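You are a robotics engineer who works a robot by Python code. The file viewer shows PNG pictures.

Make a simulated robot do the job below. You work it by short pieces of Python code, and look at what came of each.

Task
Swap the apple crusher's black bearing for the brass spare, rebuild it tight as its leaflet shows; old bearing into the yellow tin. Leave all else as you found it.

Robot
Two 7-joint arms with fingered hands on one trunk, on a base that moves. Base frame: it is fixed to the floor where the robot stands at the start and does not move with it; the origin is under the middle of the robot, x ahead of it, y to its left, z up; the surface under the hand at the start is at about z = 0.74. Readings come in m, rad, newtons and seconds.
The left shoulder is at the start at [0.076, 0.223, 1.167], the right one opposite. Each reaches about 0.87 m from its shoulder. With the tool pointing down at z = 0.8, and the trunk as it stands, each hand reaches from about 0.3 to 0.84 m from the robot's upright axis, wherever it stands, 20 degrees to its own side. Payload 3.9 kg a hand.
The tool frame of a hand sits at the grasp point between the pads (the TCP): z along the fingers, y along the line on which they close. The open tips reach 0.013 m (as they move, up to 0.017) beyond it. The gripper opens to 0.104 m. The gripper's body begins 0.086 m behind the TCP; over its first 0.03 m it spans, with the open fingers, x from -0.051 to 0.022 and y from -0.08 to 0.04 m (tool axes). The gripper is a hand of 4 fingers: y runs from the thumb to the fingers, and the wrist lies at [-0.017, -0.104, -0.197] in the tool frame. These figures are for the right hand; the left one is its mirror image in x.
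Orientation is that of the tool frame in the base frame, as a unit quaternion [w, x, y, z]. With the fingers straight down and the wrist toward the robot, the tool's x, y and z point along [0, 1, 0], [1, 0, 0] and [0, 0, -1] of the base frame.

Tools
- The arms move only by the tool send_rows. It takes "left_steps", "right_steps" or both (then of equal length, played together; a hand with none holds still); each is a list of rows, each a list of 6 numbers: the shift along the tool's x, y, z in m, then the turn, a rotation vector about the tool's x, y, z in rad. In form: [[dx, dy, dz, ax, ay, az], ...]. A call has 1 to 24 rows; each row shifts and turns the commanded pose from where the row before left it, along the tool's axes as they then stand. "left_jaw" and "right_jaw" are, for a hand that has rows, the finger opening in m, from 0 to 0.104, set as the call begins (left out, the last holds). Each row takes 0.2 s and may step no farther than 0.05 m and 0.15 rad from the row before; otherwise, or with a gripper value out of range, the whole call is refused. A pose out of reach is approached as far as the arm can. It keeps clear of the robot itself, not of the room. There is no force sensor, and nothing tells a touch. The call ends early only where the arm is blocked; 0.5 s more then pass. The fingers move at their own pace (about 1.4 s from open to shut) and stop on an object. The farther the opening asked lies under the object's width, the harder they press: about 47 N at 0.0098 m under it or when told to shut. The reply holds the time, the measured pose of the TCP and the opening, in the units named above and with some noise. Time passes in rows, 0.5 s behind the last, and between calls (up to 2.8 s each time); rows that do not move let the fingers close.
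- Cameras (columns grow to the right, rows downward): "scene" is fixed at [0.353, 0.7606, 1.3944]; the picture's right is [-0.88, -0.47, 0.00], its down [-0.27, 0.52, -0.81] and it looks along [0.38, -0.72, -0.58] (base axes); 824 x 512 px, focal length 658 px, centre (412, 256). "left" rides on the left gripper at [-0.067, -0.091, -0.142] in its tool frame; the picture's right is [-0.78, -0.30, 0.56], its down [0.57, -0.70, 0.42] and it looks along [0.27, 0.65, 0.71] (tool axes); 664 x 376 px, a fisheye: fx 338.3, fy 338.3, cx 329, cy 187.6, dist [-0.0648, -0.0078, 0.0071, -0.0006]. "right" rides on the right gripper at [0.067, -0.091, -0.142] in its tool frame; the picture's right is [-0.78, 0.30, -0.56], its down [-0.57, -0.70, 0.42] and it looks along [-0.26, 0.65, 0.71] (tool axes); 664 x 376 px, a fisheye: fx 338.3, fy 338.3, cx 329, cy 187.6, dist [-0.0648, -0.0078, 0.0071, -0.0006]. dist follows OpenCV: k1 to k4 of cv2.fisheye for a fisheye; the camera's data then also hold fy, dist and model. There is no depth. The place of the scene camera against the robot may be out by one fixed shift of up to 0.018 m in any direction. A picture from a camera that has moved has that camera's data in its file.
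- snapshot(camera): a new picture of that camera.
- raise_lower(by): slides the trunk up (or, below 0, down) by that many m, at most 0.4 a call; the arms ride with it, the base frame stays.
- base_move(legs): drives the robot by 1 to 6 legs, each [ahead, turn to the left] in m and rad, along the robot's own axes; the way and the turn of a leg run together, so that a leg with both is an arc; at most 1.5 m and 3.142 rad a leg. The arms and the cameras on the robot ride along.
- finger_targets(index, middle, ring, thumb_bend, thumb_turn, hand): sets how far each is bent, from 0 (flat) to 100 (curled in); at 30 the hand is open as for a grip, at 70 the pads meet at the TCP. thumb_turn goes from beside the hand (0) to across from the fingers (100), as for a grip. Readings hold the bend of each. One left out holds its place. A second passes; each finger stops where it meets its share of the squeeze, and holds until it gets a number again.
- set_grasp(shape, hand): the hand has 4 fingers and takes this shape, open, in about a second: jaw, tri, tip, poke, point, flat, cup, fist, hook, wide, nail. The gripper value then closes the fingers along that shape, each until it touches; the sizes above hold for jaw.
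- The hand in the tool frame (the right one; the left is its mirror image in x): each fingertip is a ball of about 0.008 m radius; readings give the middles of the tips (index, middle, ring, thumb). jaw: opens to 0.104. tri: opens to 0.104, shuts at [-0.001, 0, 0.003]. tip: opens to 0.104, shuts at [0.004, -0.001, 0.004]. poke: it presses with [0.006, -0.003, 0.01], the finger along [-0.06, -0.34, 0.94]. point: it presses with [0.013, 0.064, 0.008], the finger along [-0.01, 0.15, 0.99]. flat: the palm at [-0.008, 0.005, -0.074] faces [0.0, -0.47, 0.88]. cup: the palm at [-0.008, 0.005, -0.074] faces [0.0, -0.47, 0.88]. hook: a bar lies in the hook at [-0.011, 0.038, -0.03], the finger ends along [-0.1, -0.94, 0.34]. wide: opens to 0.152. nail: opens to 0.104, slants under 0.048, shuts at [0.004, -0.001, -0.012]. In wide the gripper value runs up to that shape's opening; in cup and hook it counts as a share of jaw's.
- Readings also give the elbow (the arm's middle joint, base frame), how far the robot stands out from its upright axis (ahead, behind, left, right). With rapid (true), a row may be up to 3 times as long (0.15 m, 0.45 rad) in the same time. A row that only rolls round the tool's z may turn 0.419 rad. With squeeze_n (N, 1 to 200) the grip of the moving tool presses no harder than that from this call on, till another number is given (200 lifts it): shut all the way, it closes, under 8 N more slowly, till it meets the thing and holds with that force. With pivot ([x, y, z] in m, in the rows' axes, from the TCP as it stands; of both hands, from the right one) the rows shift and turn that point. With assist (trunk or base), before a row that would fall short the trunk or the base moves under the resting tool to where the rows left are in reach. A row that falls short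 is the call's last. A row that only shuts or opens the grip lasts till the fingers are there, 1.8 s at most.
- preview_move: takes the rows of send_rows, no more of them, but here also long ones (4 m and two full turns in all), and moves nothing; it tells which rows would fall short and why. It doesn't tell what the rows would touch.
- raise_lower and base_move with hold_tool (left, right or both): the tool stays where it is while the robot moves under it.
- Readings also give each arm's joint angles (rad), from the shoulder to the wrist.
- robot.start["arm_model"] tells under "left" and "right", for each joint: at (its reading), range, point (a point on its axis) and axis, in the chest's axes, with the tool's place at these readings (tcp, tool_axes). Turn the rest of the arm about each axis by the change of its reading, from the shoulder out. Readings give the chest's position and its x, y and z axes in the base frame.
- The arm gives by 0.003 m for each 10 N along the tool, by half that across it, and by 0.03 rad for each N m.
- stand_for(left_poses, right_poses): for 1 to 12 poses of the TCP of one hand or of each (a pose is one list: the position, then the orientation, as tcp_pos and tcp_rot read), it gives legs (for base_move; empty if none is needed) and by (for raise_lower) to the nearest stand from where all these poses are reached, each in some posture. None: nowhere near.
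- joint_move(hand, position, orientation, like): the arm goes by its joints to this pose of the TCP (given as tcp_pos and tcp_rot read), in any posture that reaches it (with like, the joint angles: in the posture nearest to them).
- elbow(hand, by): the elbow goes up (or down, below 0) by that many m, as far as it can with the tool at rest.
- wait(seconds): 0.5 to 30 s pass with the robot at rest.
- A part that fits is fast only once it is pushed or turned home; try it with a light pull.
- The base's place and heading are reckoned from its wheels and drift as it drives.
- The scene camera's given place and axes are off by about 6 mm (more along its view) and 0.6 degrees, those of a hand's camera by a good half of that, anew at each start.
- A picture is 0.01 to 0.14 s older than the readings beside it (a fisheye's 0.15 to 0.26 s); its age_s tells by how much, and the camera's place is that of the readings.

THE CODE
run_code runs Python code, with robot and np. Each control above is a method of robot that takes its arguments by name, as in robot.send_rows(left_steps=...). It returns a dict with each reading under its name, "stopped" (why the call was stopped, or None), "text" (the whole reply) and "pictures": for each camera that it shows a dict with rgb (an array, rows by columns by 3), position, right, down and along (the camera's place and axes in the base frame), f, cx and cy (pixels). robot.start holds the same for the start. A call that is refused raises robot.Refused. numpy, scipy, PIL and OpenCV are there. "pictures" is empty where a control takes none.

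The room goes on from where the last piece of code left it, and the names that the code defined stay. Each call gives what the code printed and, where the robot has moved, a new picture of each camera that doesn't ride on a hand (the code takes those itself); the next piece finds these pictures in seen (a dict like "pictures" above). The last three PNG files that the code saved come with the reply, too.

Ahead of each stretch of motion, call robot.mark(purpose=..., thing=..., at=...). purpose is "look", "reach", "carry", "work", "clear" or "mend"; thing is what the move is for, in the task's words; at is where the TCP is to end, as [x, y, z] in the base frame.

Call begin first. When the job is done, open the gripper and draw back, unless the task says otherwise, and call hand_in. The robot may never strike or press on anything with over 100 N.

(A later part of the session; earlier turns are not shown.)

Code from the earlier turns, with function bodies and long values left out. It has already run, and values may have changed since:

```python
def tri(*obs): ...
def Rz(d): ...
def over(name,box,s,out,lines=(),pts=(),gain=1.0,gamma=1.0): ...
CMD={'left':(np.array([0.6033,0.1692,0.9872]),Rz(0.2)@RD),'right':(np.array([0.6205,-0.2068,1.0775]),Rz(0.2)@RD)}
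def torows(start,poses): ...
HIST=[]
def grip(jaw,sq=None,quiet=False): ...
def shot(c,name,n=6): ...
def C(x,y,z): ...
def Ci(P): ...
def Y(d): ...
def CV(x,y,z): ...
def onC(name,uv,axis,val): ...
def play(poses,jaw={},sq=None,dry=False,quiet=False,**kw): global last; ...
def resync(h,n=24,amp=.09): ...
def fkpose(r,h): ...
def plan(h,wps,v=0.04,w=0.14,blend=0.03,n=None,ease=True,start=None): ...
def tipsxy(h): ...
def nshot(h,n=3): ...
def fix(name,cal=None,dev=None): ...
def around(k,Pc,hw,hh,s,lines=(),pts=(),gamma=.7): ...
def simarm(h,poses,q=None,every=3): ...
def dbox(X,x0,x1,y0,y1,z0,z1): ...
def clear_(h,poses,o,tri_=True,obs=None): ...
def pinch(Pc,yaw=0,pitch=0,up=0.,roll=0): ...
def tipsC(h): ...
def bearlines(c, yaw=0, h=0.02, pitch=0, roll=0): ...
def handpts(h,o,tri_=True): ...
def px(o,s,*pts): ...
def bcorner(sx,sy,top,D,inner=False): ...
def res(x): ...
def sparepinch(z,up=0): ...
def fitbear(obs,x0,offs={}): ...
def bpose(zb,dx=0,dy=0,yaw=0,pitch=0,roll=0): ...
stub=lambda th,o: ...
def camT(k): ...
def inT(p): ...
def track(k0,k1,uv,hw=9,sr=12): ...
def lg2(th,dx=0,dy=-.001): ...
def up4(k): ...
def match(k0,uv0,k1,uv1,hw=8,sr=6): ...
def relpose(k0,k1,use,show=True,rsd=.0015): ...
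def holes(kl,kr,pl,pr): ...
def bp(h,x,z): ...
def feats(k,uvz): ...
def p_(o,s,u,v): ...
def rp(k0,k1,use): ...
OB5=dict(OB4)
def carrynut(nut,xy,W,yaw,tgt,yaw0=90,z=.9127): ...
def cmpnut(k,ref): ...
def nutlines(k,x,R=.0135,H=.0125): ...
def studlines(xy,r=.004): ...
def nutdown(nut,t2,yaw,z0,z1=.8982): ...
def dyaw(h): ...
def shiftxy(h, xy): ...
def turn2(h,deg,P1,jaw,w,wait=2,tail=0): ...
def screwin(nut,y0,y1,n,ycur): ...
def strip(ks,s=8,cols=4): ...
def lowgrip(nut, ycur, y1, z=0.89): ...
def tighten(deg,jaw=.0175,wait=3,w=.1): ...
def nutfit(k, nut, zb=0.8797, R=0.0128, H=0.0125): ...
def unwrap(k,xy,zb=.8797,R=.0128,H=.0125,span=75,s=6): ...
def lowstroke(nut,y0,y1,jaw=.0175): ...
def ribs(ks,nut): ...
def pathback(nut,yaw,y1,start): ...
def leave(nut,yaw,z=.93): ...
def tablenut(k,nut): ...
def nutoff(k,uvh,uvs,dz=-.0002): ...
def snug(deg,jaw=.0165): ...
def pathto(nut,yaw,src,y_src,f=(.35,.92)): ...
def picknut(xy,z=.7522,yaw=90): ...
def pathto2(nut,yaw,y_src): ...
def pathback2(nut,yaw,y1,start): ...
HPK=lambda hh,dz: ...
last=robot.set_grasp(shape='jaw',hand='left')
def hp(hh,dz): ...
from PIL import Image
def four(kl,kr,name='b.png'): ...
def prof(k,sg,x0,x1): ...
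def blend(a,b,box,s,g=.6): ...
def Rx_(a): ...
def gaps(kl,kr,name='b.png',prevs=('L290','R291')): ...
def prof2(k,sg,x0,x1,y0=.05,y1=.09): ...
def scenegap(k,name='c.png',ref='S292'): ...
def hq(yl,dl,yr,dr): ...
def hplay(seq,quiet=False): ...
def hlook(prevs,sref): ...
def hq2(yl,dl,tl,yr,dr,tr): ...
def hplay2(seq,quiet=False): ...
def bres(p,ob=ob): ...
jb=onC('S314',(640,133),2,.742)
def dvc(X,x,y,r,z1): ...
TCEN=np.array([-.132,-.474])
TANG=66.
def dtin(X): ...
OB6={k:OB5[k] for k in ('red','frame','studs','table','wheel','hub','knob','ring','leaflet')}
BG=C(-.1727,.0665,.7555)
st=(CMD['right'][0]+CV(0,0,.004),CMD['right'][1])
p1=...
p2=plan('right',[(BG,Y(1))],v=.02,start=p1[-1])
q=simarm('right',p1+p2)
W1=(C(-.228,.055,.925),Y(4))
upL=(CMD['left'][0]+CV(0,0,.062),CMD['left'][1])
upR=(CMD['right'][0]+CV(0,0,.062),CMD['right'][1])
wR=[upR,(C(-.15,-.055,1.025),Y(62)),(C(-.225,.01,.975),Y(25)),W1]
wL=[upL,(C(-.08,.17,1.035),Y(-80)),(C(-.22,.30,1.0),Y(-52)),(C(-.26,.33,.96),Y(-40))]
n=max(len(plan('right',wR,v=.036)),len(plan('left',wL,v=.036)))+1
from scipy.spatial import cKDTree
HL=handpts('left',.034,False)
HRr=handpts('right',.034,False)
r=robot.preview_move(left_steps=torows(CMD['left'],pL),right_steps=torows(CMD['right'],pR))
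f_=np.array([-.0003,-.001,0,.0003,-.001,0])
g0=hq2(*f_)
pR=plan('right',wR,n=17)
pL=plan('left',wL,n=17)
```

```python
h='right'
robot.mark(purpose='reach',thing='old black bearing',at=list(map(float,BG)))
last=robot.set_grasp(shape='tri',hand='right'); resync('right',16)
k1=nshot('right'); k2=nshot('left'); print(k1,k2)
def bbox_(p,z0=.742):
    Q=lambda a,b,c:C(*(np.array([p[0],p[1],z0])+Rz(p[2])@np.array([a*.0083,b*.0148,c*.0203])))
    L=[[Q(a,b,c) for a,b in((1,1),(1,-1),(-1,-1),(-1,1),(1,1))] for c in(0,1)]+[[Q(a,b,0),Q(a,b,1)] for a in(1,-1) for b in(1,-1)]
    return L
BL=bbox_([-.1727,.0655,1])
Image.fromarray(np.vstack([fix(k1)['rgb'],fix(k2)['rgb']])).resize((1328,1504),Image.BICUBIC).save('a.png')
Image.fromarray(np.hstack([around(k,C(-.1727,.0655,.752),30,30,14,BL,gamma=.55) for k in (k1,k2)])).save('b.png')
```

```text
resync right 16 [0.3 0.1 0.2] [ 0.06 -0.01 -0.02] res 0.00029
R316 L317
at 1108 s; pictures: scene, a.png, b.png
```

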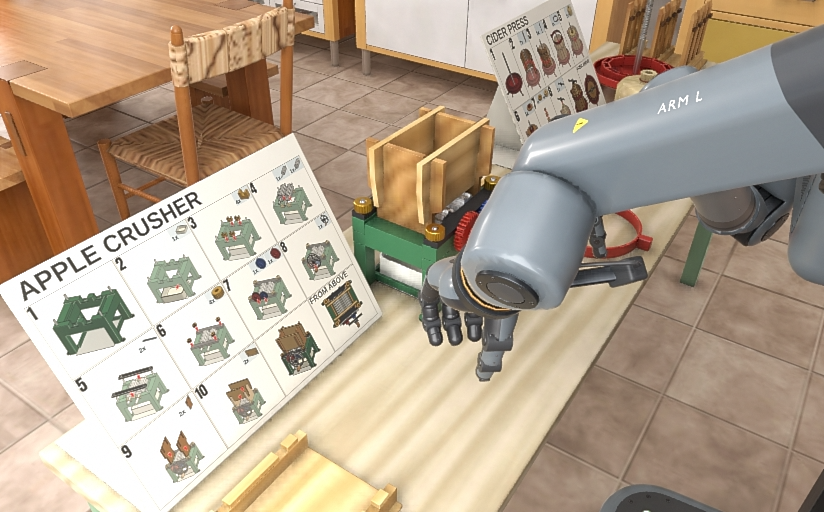

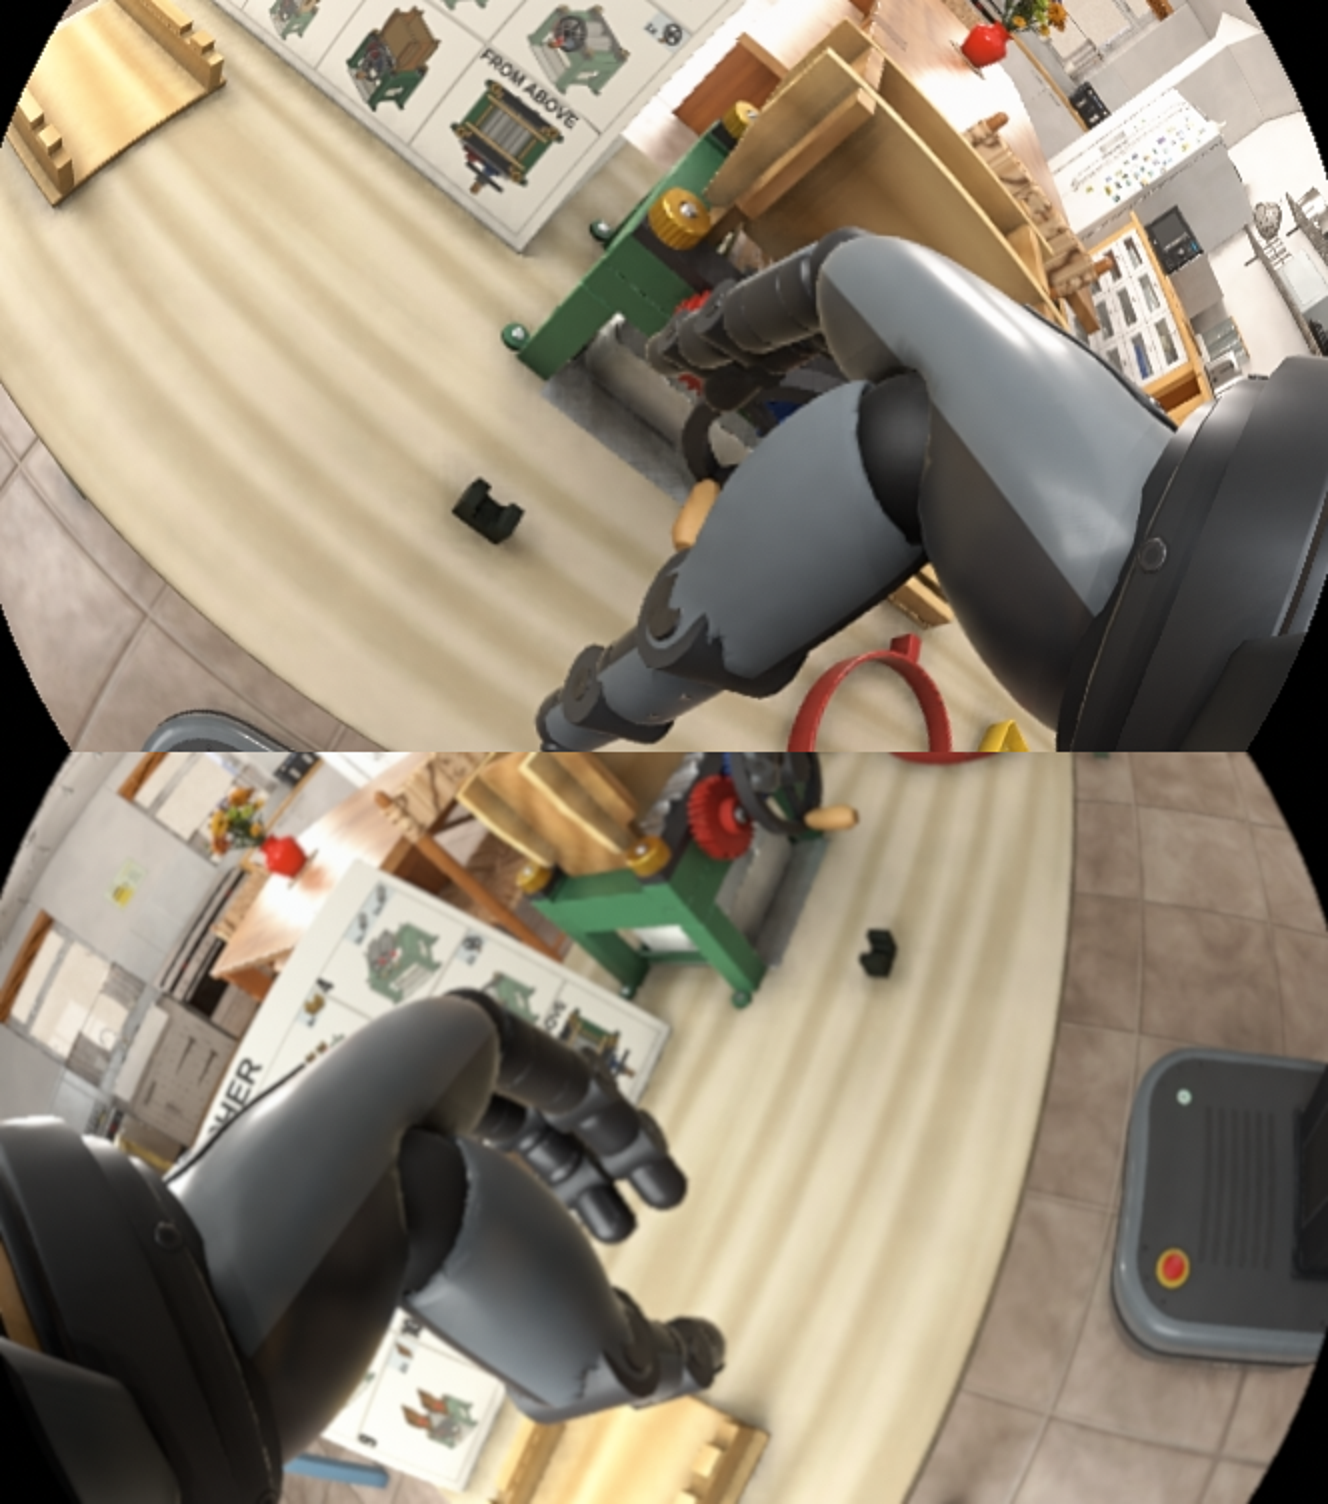

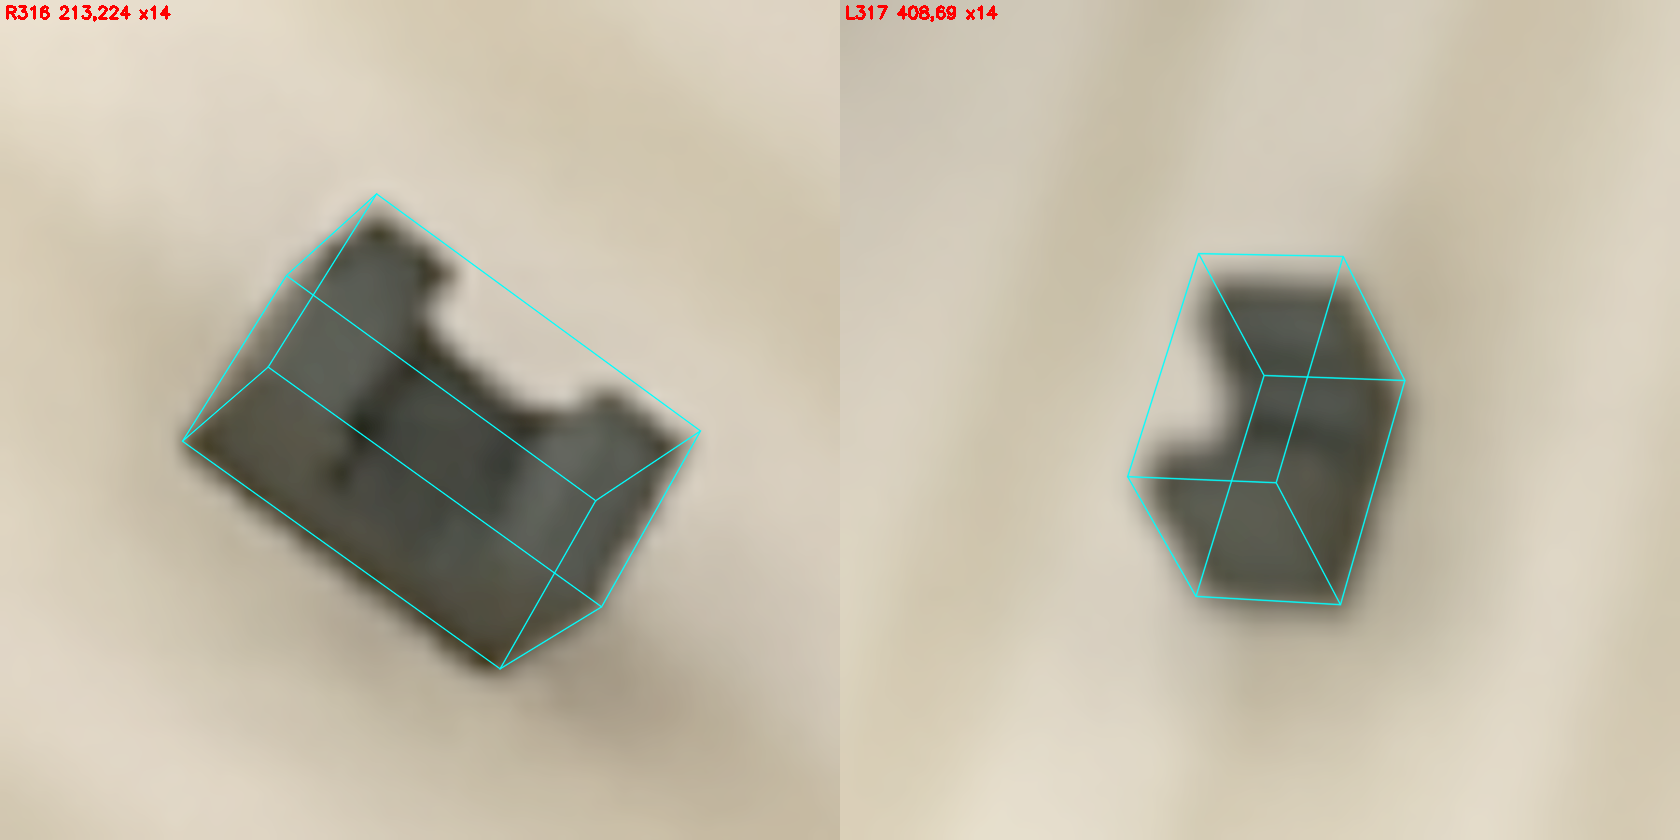

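```python
for cm,rd in HIST:
    p=Ci(cm['right'][0])
    if abs(p[0]+.175)<.012 and abs(p[1]-.066)<.012 and p[2]<.79:
        print(rd['time_s'],p.round(4),Ci(fkpose(rd,'right')[0]).round(4),rd['right_opening'],rd['right_bend'],np.round(rd['right_fingertips'],4).tolist())
BG=C(-.1733,.0665,.755)
p1=plan('right',[(C(-.215,.067,.85),Y(2)),(BG+CV(-.002,0,.035),Y(1)),(BG,Y(1))],v=.026)
print(len(p1),[Ci(p[0]).round(3).tolist() for p in p1])
for i,p in enumerate(p1): clear_('right',[p],max(.036,.104-.075*.2*i),True,{k:OB6[k] for k in('red','wheel','knob','hopper','table')})
play({'right':p1},dry=True)
```

```text
9 [[-0.226, 0.057, 0.913], [-0.222, 0.061, 0.889], [-0.217, 0.064, 0.864], [-0.208, 0.066, 0.841], [-0.195, 0.067, 0.82], [-0.182, 0.067, 0.799], [-0.174, 0.067, 0.775], [-0.174, 0.066, 0.76], [-0.173, 0.066, 0.755]]
right {'red': (0.0491, 0), 'wheel': (0.0418, 0), 'knob': (0.0995, 0), 'hopper': (0.0724, 0), 'table': (0.1615, 0)}
right {'red': (0.0415, 0), 'wheel': (0.0373, 0), 'knob': (0.0837, 0), 'hopper': (0.076, 0), 'table': (0.1372, 0)}
right {'red': (0.0428, 0), 'wheel': (0.0353, 0), 'knob': (0.0722, 0), 'hopper': (0.079, 0), 'table': (0.113, 0)}
right {'red': (0.0411, 0), 'wheel': (0.0337, 0), 'knob': (0.0592, 0), 'hopper': (0.0771, 0), 'table': (0.0897, 0)}
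right {'red': (0.0284, 0), 'wheel': (0.0238, 0), 'knob': (0.0463, 0), 'hopper': (0.0644, 0), 'table': (0.0683, 0)}
right {'red': (0.0151, 0), 'wheel': (0.0177, 0), 'knob': (0.0393, 0), 'hopper': (0.0511, 0), 'table': (0.0473, 0)}
right {'red': (0.0081, 0), 'wheel': (0.0127, 0), 'knob': (0.0388, 0), 'hopper': (0.0507, 0), 'table': (0.0235, 0)}
right {'red': (0.0072, 0), 'wheel': (0.0118, 0), 'knob': (0.0387, 0), 'hopper': (0.0589, 0), 'table': (0.0085, 0)}
right {'red': (0.0069, 0), 'wheel': (0.0115, 0), 'knob': (0.0388, 0), 'hopper': (0.0622, 0), 'table': (0.0035, 0)}
9 rows: ok
at 1110 s; pictures: scene
```

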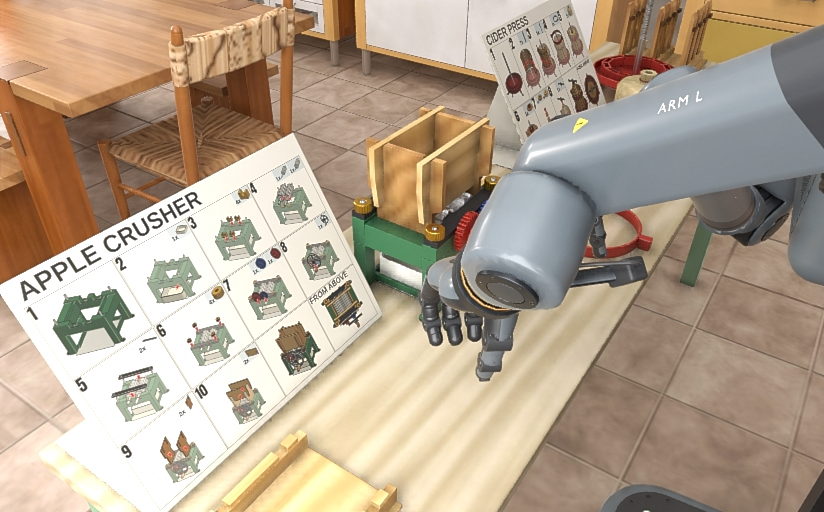

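```python
for cm,rd in HIST:
    p=Ci(cm['left'][0])
    if abs(p[0]+.175)<.015 and abs(p[1]-.066)<.015 and p[2]<.79:
        print(rd['time_s'],p.round(4),Ci(fkpose(rd,'left')[0]).round(4),rd['left_opening'],rd['left_bend'],np.round(rd['left_fingertips'],4).tolist())
play({'right':p1+[p1[-1]]},jaw={'right':.036})
print(np.round(last['right_fingertips'],4).tolist(), tipsxy('right'))
k1=nshot('right'); k2=nshot('left'); print(k1,k2)
BL=bbox_([-.1733,.0655,1])
Image.fromarray(np.hstack([around(k,C(-.1727,.0655,.756),w_,w_,s_,BL,gamma=.55) for k,w_,s_ in ((k1,60,8),(k2,40,12))])).save('b.png')
```

```text
531.2 [-0.1749  0.0625  0.7598] [-0.1747  0.0622  0.7606] 0.0106 [67.0, 100.0, 100.0, 64.0, 100.0] [[-0.0077, 0.0106, 0.0038], [0.0111, -0.0018, -0.0567], [0.0292, -0.0051, -0.0641], [-0.0002, -0.0147, 0.0019]]
right t 1114.5 C [-0.1733  0.0665  0.755 ] err [ 1.1 -0.8 -0.2] fk [ 0.4 -0.1 -0.1] deg [-0.16  0.17  0.16] [-0.02  0.09  0.18] open 0.0354 [56.0, 56.0, 95.0, 57.0, 100.0] q [0.271, 0.232, -1.133, 1.833, -0.283, -1.546, 1.292] cz 1.1681
[[0.0089, 0.0258, 0.0037], [-0.0114, 0.0261, 0.0025], [-0.0299, -0.0069, -0.0539], [-0.0004, -0.0265, 0.0033]] [[8.9, 25.8, 3.7], [-11.4, 26.1, 2.5], [-0.4, -26.5, 3.3]]
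R318 L319
at 1115 s; pictures: scene, b.png
```

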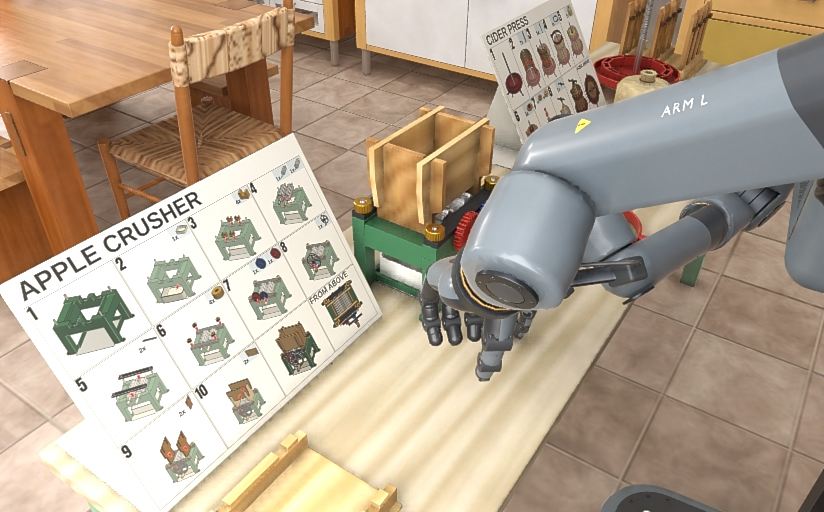

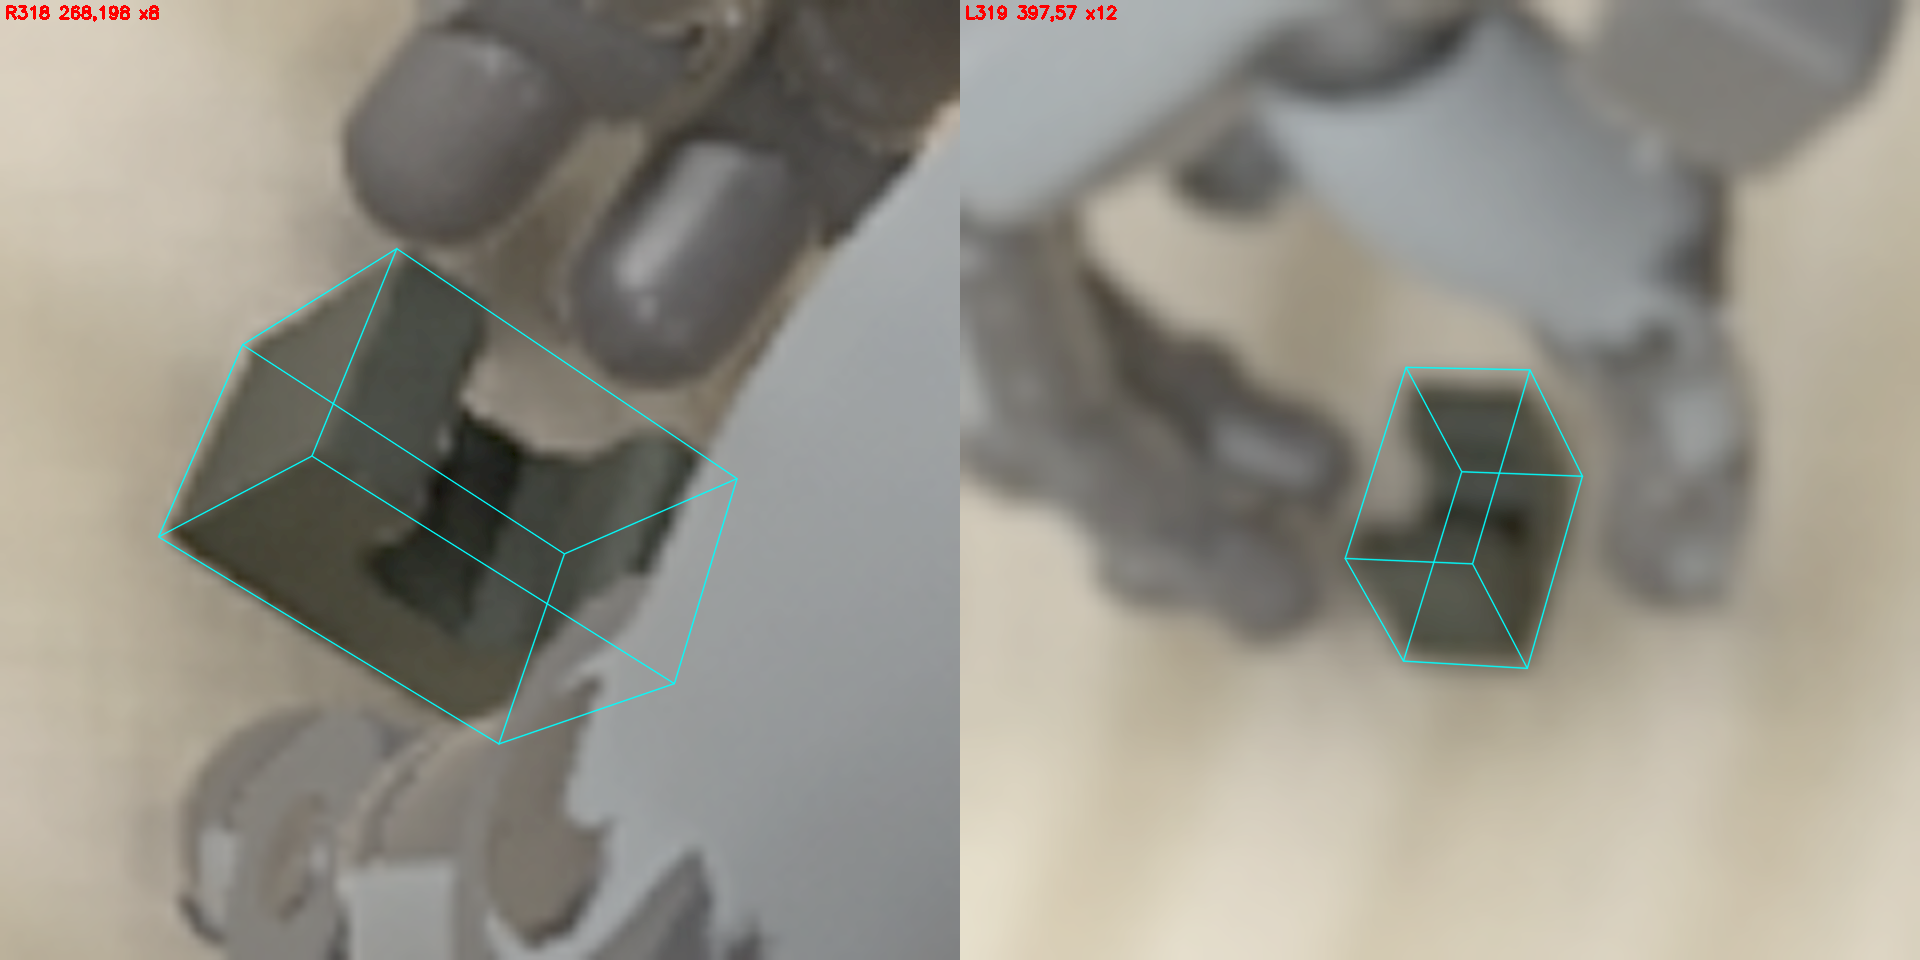

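```python
grip({'right':0.0},sq=14)
print(tipsxy('right'))
k1=nshot('right'); k2=nshot('left'); print(k1,k2)
Image.fromarray(np.hstack([around(k,C(-.1727,.0655,.756),w_,w_,s_,BL,gamma=.55) for k,w_,s_ in ((k1,60,8),(k2,40,12))])).save('b.png')
YT=60
wp=[(BG+CV(-.003,0,.03),Y(1)),(C(-.232,.04,.803),Y(1)),(C(-.232,-.075,.808),Y(2)),(C(-.165,-.2,.812),Y(14)),(C(-.138,-.43,.812),Y(YT-4)),(C(-.133,-.472,.797),Y(YT))]
p3=plan('right',wp,v=.04,blend=.04); print(len(p3))
clear_('right',p3,.017,True,OB6); simarm('right',p3,every=2)
play({'right':p3+plan('right',[(C(-.132,-.474,.758),Y(YT))],v=.02,start=p3[-1])},dry=True)
```

```text
right t 1116.2 C [-0.1733  0.0665  0.755 ] err [ 0.8 -0.7  0.1] fk [-0.3 -0.1 -0.4] deg [-0.16  0.17  0.33] [-0.04  0.18  0.26] open 0.0088 [65.0, 66.0, 98.0, 65.0, 100.0] q [0.269, 0.232, -1.133, 1.834, -0.283, -1.546, 1.29] cz 1.1681
[[8.1, 11.8, 4.7], [-11.1, 14.0, 3.9], [-0.3, -15.1, 3.5]]
R320 L321
18
right {'red': (0.009, 0), 'frame': (0.039, 0), 'studs': (0.0477, 0), 'table': (0.0222, 0), 'wheel': (0.0136, 0), 'hub': (0.0271, 0), 'knob': (0.0146, 3), 'ring': (0.0344, 7), 'leaflet': (0.2817, 0), 'hopper': (0.0521, 0), 'tin': (0.0203, 17), 'jug': (0.0538, 17), 'cider': (0.0688, 17)}
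right 0 [-0.175  0.066  0.774] e 0.0000 [ 0.28  0.22 -1.12  1.88 -0.28 -1.6   1.27] elb [-0.407 -0.265  0.894] wr [-0.28   0.048  0.97 ]
right 2 [-0.228  0.029  0.802] e 0.0000 [ 0.16  0.33 -1.18  2.13 -0.36 -1.71  1.26] elb [-0.438 -0.3    0.89 ] wr [-0.332  0.011  0.999]
right 4 [-0.232 -0.045  0.807] e 0.0000 [ 0.04  0.57 -1.09  2.34 -0.33 -1.62  1.21] elb [-0.467 -0.372  0.91 ] wr [-0.336 -0.065  1.003]
right 6 [-0.21  -0.117  0.809] e 0.0000 [-0.07  0.84 -0.89  2.46 -0.14 -1.41  1.13] elb [-0.486 -0.44   0.956] wr [-0.312 -0.144  1.006]
right 8 [-0.175 -0.184  0.811] e 0.0000 [-0.23  0.97 -0.55  2.45  0.13 -1.16  0.88] elb [-0.516 -0.472  0.991] wr [-0.273 -0.223  1.008]
right 10 [-0.158 -0.257  0.812] e 0.0001 [-0.39  1.25 -0.26  2.4   0.54 -0.8   0.61] elb [-0.527 -0.515  1.073] wr [-0.247 -0.315  1.009]
right 12 [-0.15  -0.332  0.812] e 0.0000 [-0.6   1.68 -0.04  2.25  1.17 -0.36  0.13] elb [-0.496 -0.53   1.194] wr [-0.221 -0.409  1.009]
right 14 [-0.141 -0.407  0.812] e 0.0000 [-0.54  1.6   0.09  1.98  1.99 -0.65 -0.87] elb [-0.5   -0.531  1.177] wr [-0.192 -0.499  1.009]
right 16 [-0.134 -0.465  0.8  ] e 0.0000 [-0.35  1.47  0.01  1.72  2.06 -0.93 -1.19] elb [-0.494 -0.53   1.136] wr [-0.173 -0.563  0.996]
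right 17 [-0.133 -0.472  0.797] e 0.0000 [-0.32  1.45 -0.    1.68  2.07 -0.96 -1.22] elb [-0.492 -0.529  1.131] wr [-0.171 -0.571  0.994]
20 rows: ok
at 1116 s; pictures: scene, b.png
```

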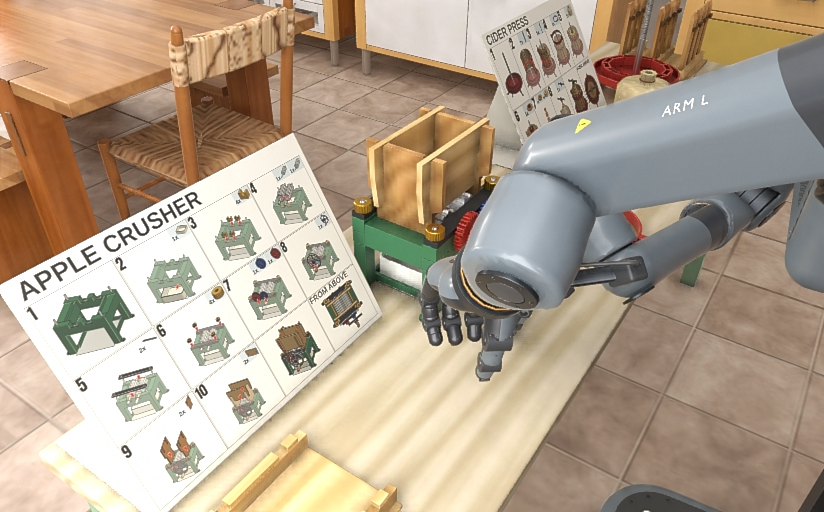

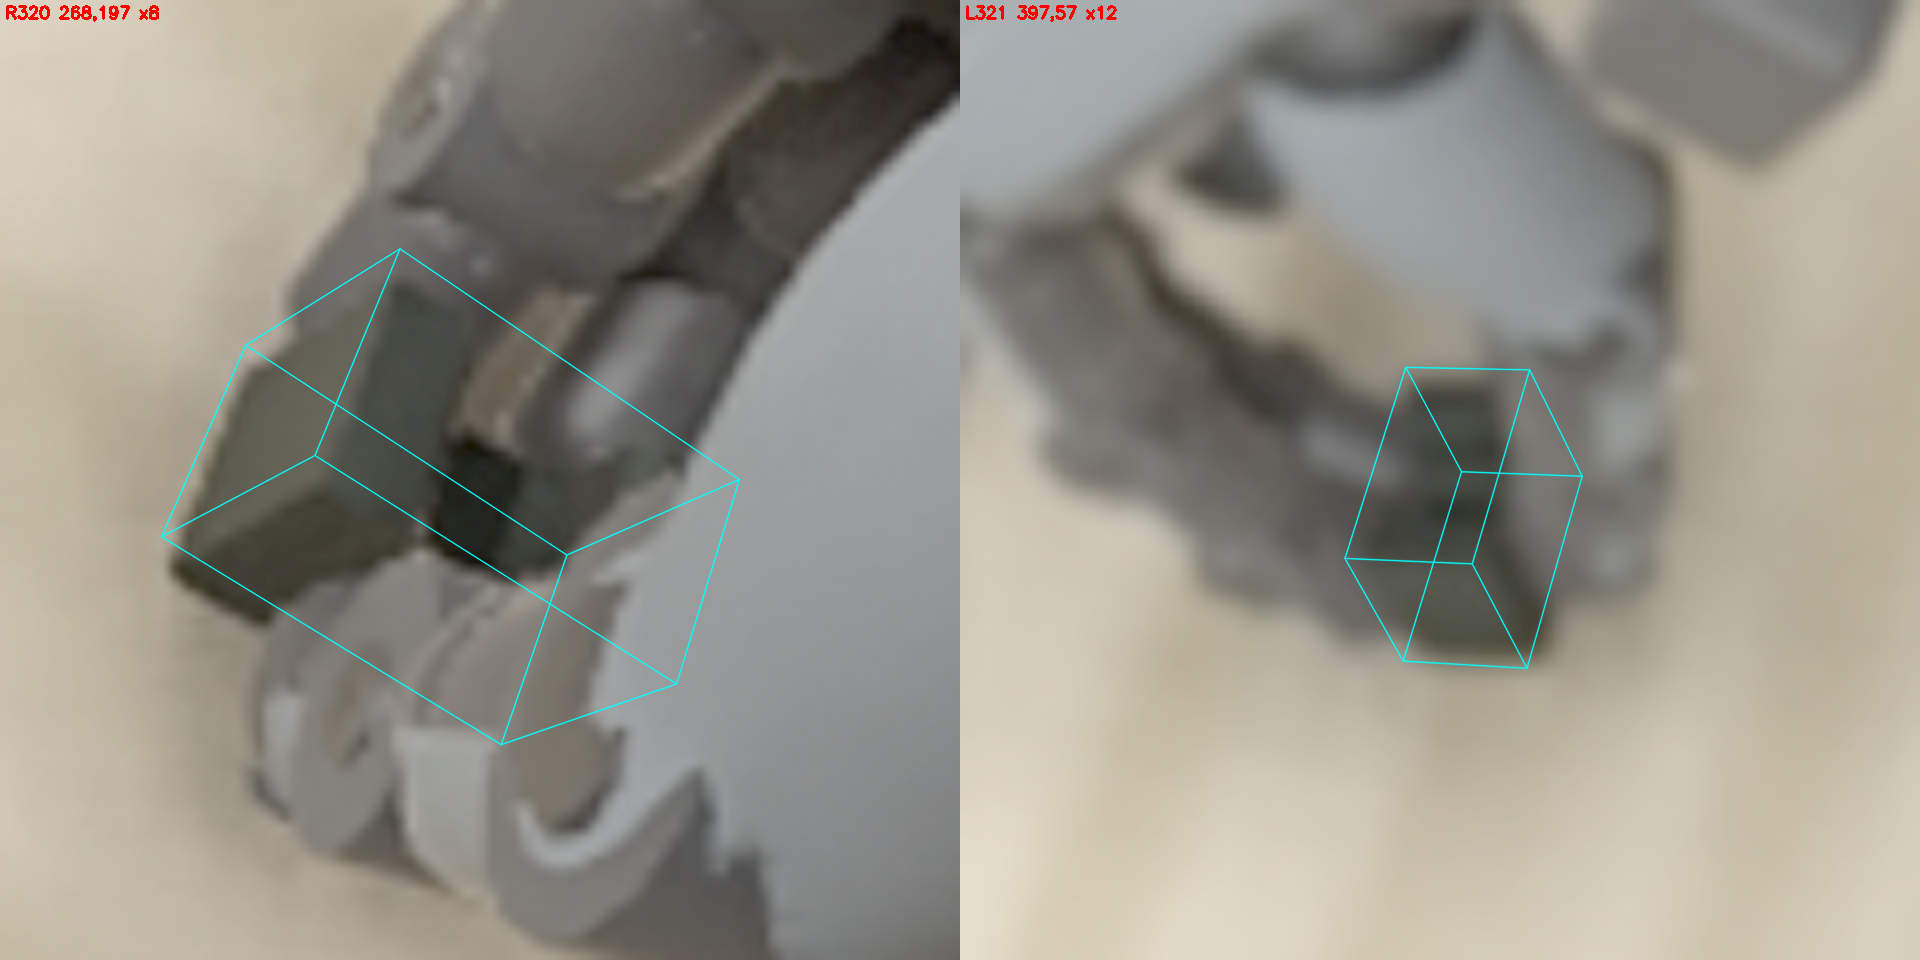

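```python
wp=[(BG+CV(-.004,0,.028),Y(1)),(C(-.239,.05,.800),Y(1)),(C(-.237,-.078,.808),Y(2)),(C(-.165,-.205,.812),Y(14)),(C(-.138,-.43,.812),Y(YT-4)),(C(-.133,-.472,.797),Y(YT))]
p3=plan('right',wp,v=.038,blend=.04); clear_('right',p3,.017,True,OB6)
if play({'right':p3},dry=True):
    robot.mark(purpose='carry',thing='old black bearing into the yellow tin',at=list(map(float,C(-.132,-.474,.757))))
    play({'right':p3+[p3[-1]]*2})
    print(tipsxy('right'),last['right_elbow'])
    k1=nshot('right'); print(k1); shot('scene','S322',4)
    def tinl(cen,ang,z): return [C(*(np.array([*cen,z])+Rz(ang)@np.array([a*.048,b*.032,0]))) for a,b in((1,1),(1,-1),(-1,-1),(-1,1),(1,1))]
    Image.fromarray(over(k1,(0,0,664,376),3,None,[tinl(TCEN,TANG,.767)],[C(*TCEN,.744)],gamma=.8)).save('a.png')
    Image.fromarray(around('S322',C(*TCEN,.78),60,50,8,[tinl(TCEN,TANG,.767)])).save('b.png')
```

```text
right {'red': (0.0097, 0), 'frame': (0.0397, 0), 'studs': (0.0484, 0), 'table': (0.0213, 0), 'wheel': (0.0143, 0), 'hub': (0.0272, 0), 'knob': (0.0199, 4), 'ring': (0.0345, 7), 'leaflet': (0.2819, 0), 'hopper': (0.0532, 0), 'tin': (0.0203, 18), 'jug': (0.0538, 18), 'cider': (0.0688, 18)}
19 rows: ok
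right t 1121.1 C [-0.133 -0.472  0.797] err [-1.5 -2.7  1. ] fk [-2.2 -2.1  0.1] deg [-0.07  0.14 -0.22] [-0.03  0.14 -0.18] open 0.0058 [70.0, 70.0, 100.0, 66.0, 100.0] q [-0.117, 1.693, -0.382, 1.651, 2.407, -0.806, -1.395] cz 1.1692
[[6.7, 6.7, 3.8], [-10.7, 9.5, 1.7], [0.1, -11.1, 1.8]] [0.2146, -0.5135, 1.1908]
R322
at 1121 s; pictures: scene, a.png, b.png
```

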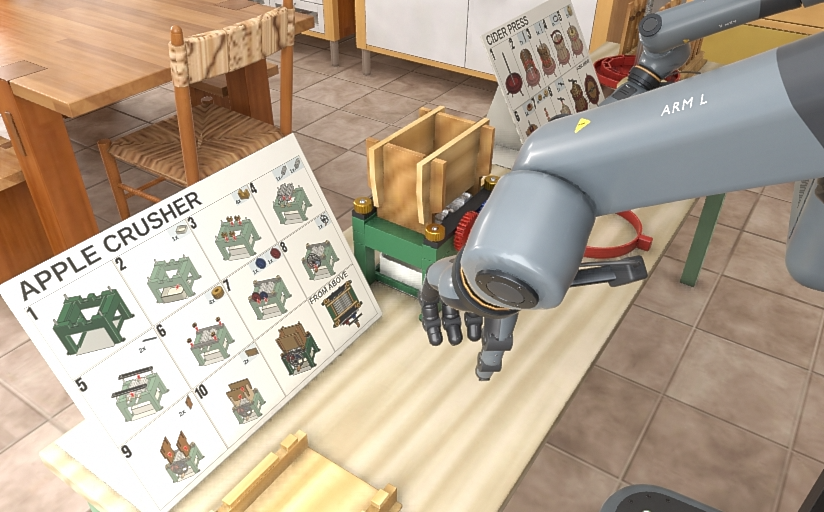

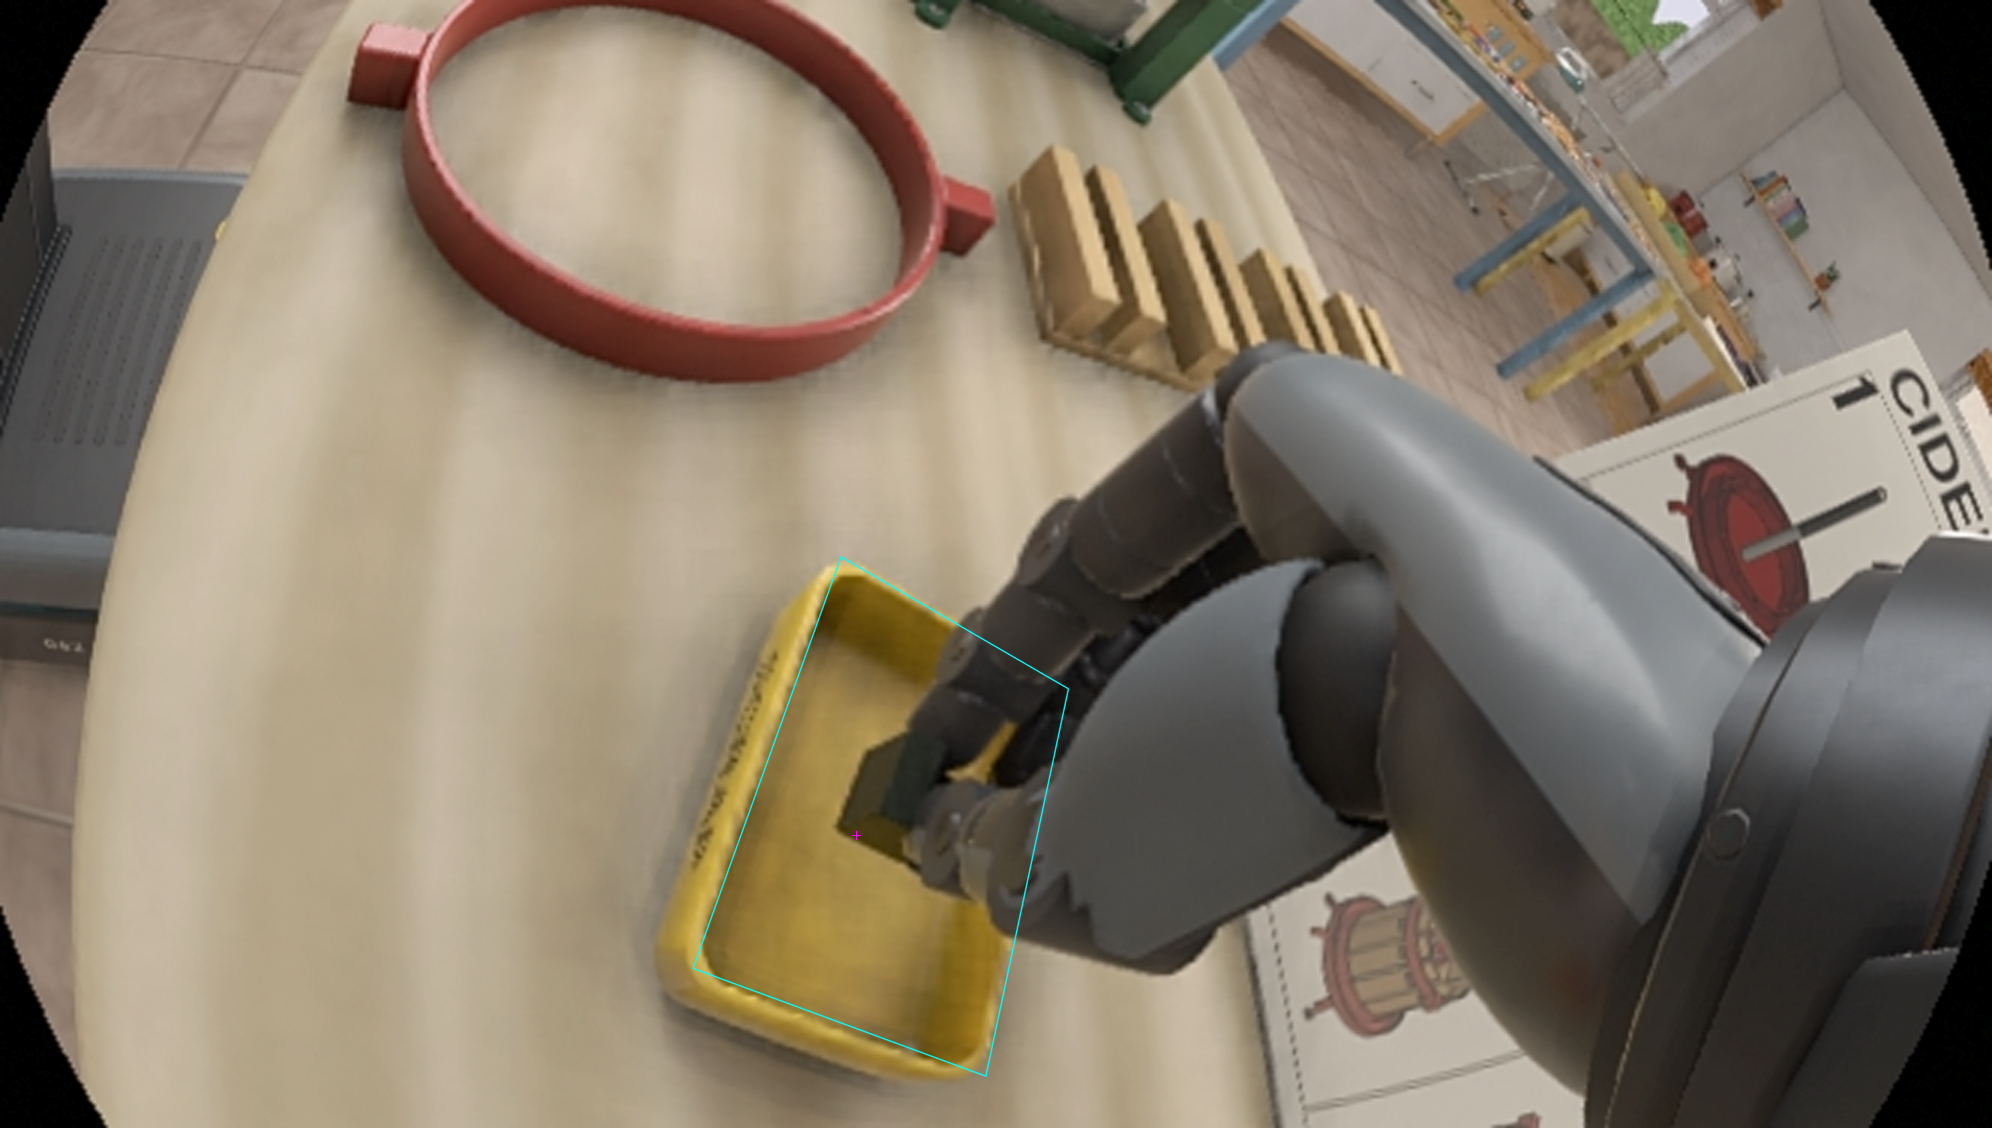

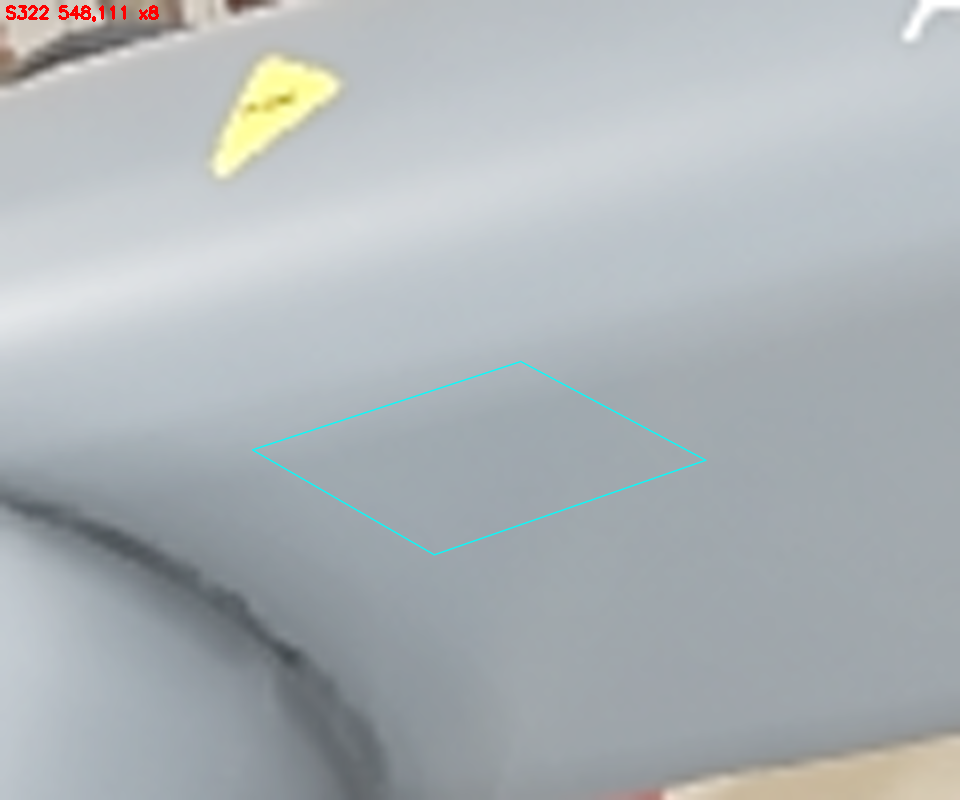

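```python
Image.fromarray(np.hstack([over(k,(260,195,380,315),8,None,gamma=.5) for k in ('R320','R322')])).save('a.png')
```

```text
at 1121 s; pictures: a.png
```

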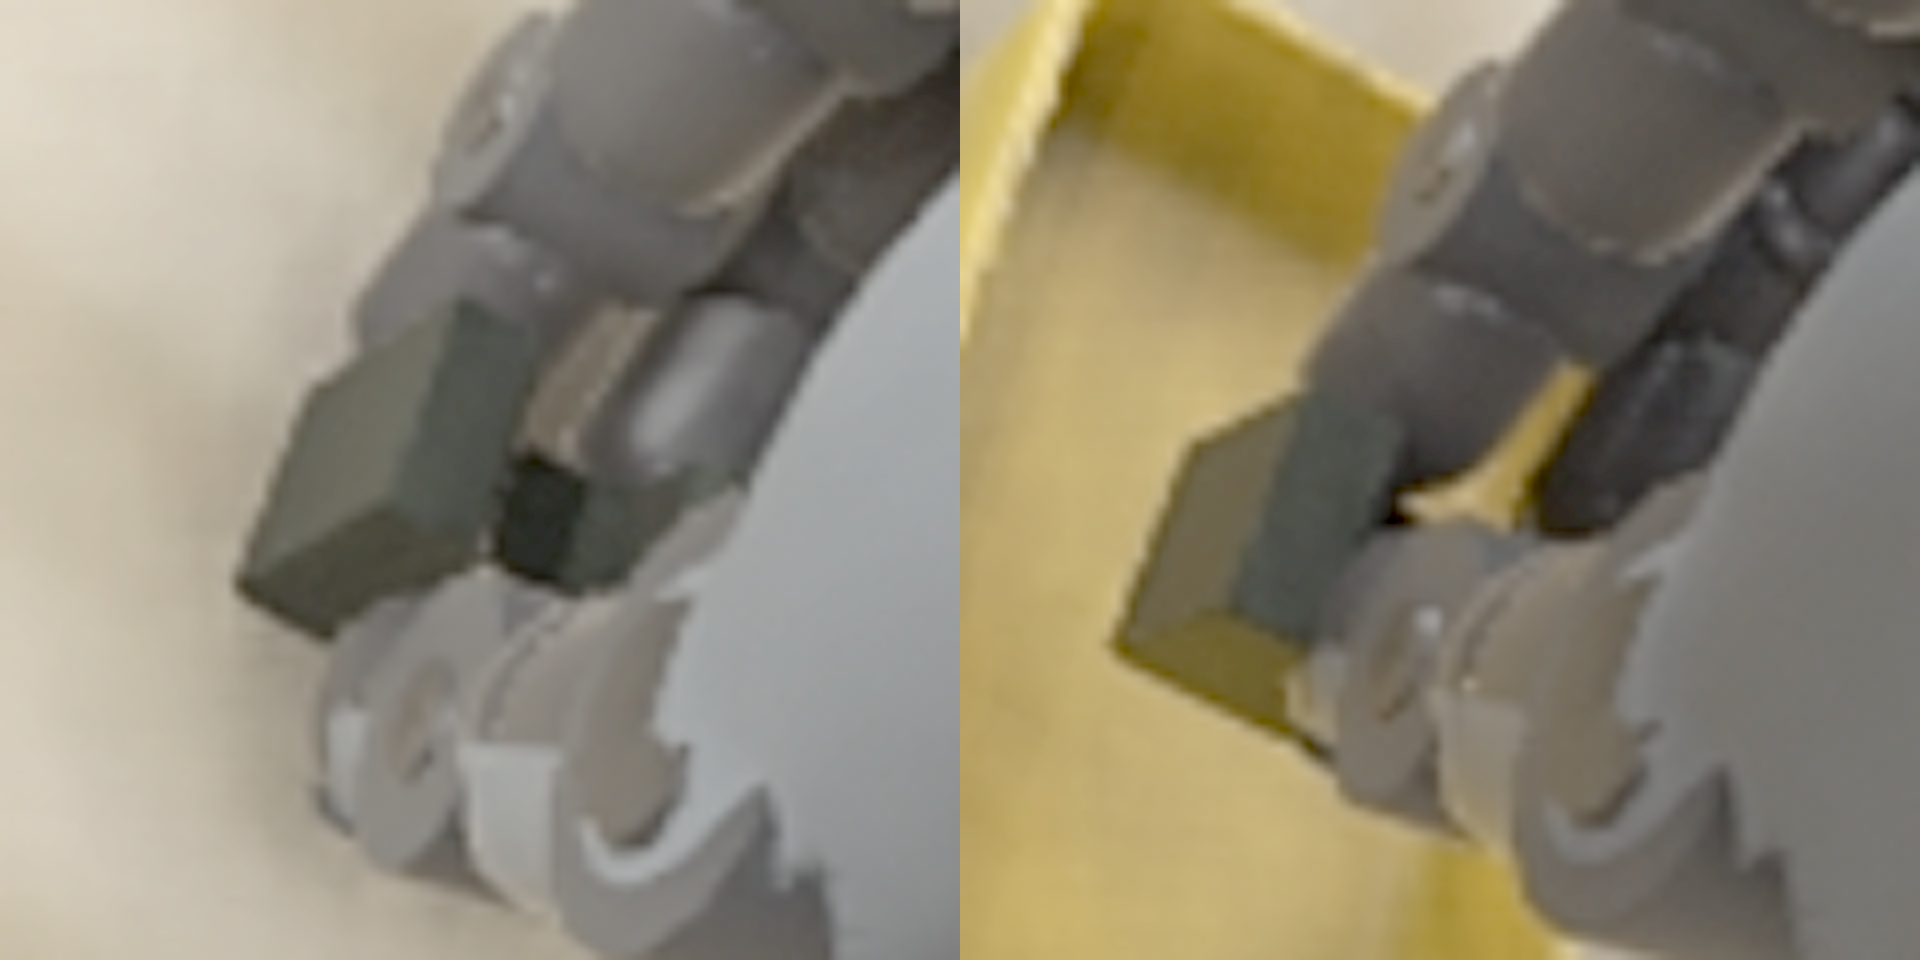

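```python
PT=C(-.132,-.472,.7655)
robot.mark(purpose='carry',thing='old black bearing into the yellow tin',at=list(map(float,PT)))
p4=plan('right',[(PT,Y(YT))],v=.012)
play({'right':p4+[p4[-1]]}); print(tipsxy('right'))
k1=nshot('right'); print(k1)
Image.fromarray(np.hstack([over(k,(220,165,380,325),6,None,gamma=.6) for k in ('R322',k1)])).save('a.png')
```

```text
right t 1122.3 C [-0.132  -0.472   0.7655] err [-1.5 -0.5  0.8] fk [-1.3 -0.1  0.9] deg [ 0.04  0.11 -0.22] [ 0.01  0.28 -0.28] open 0.0058 [70.0, 70.0, 100.0, 67.0, 100.0] q [-0.068, 1.59, -0.429, 1.609, 2.306, -0.805, -1.377] cz 1.1692
[[6.7, 6.7, 3.8], [-10.7, 9.5, 1.7], [0.1, -11.1, 1.8]]
R323
at 1122 s; pictures: scene, a.png
```

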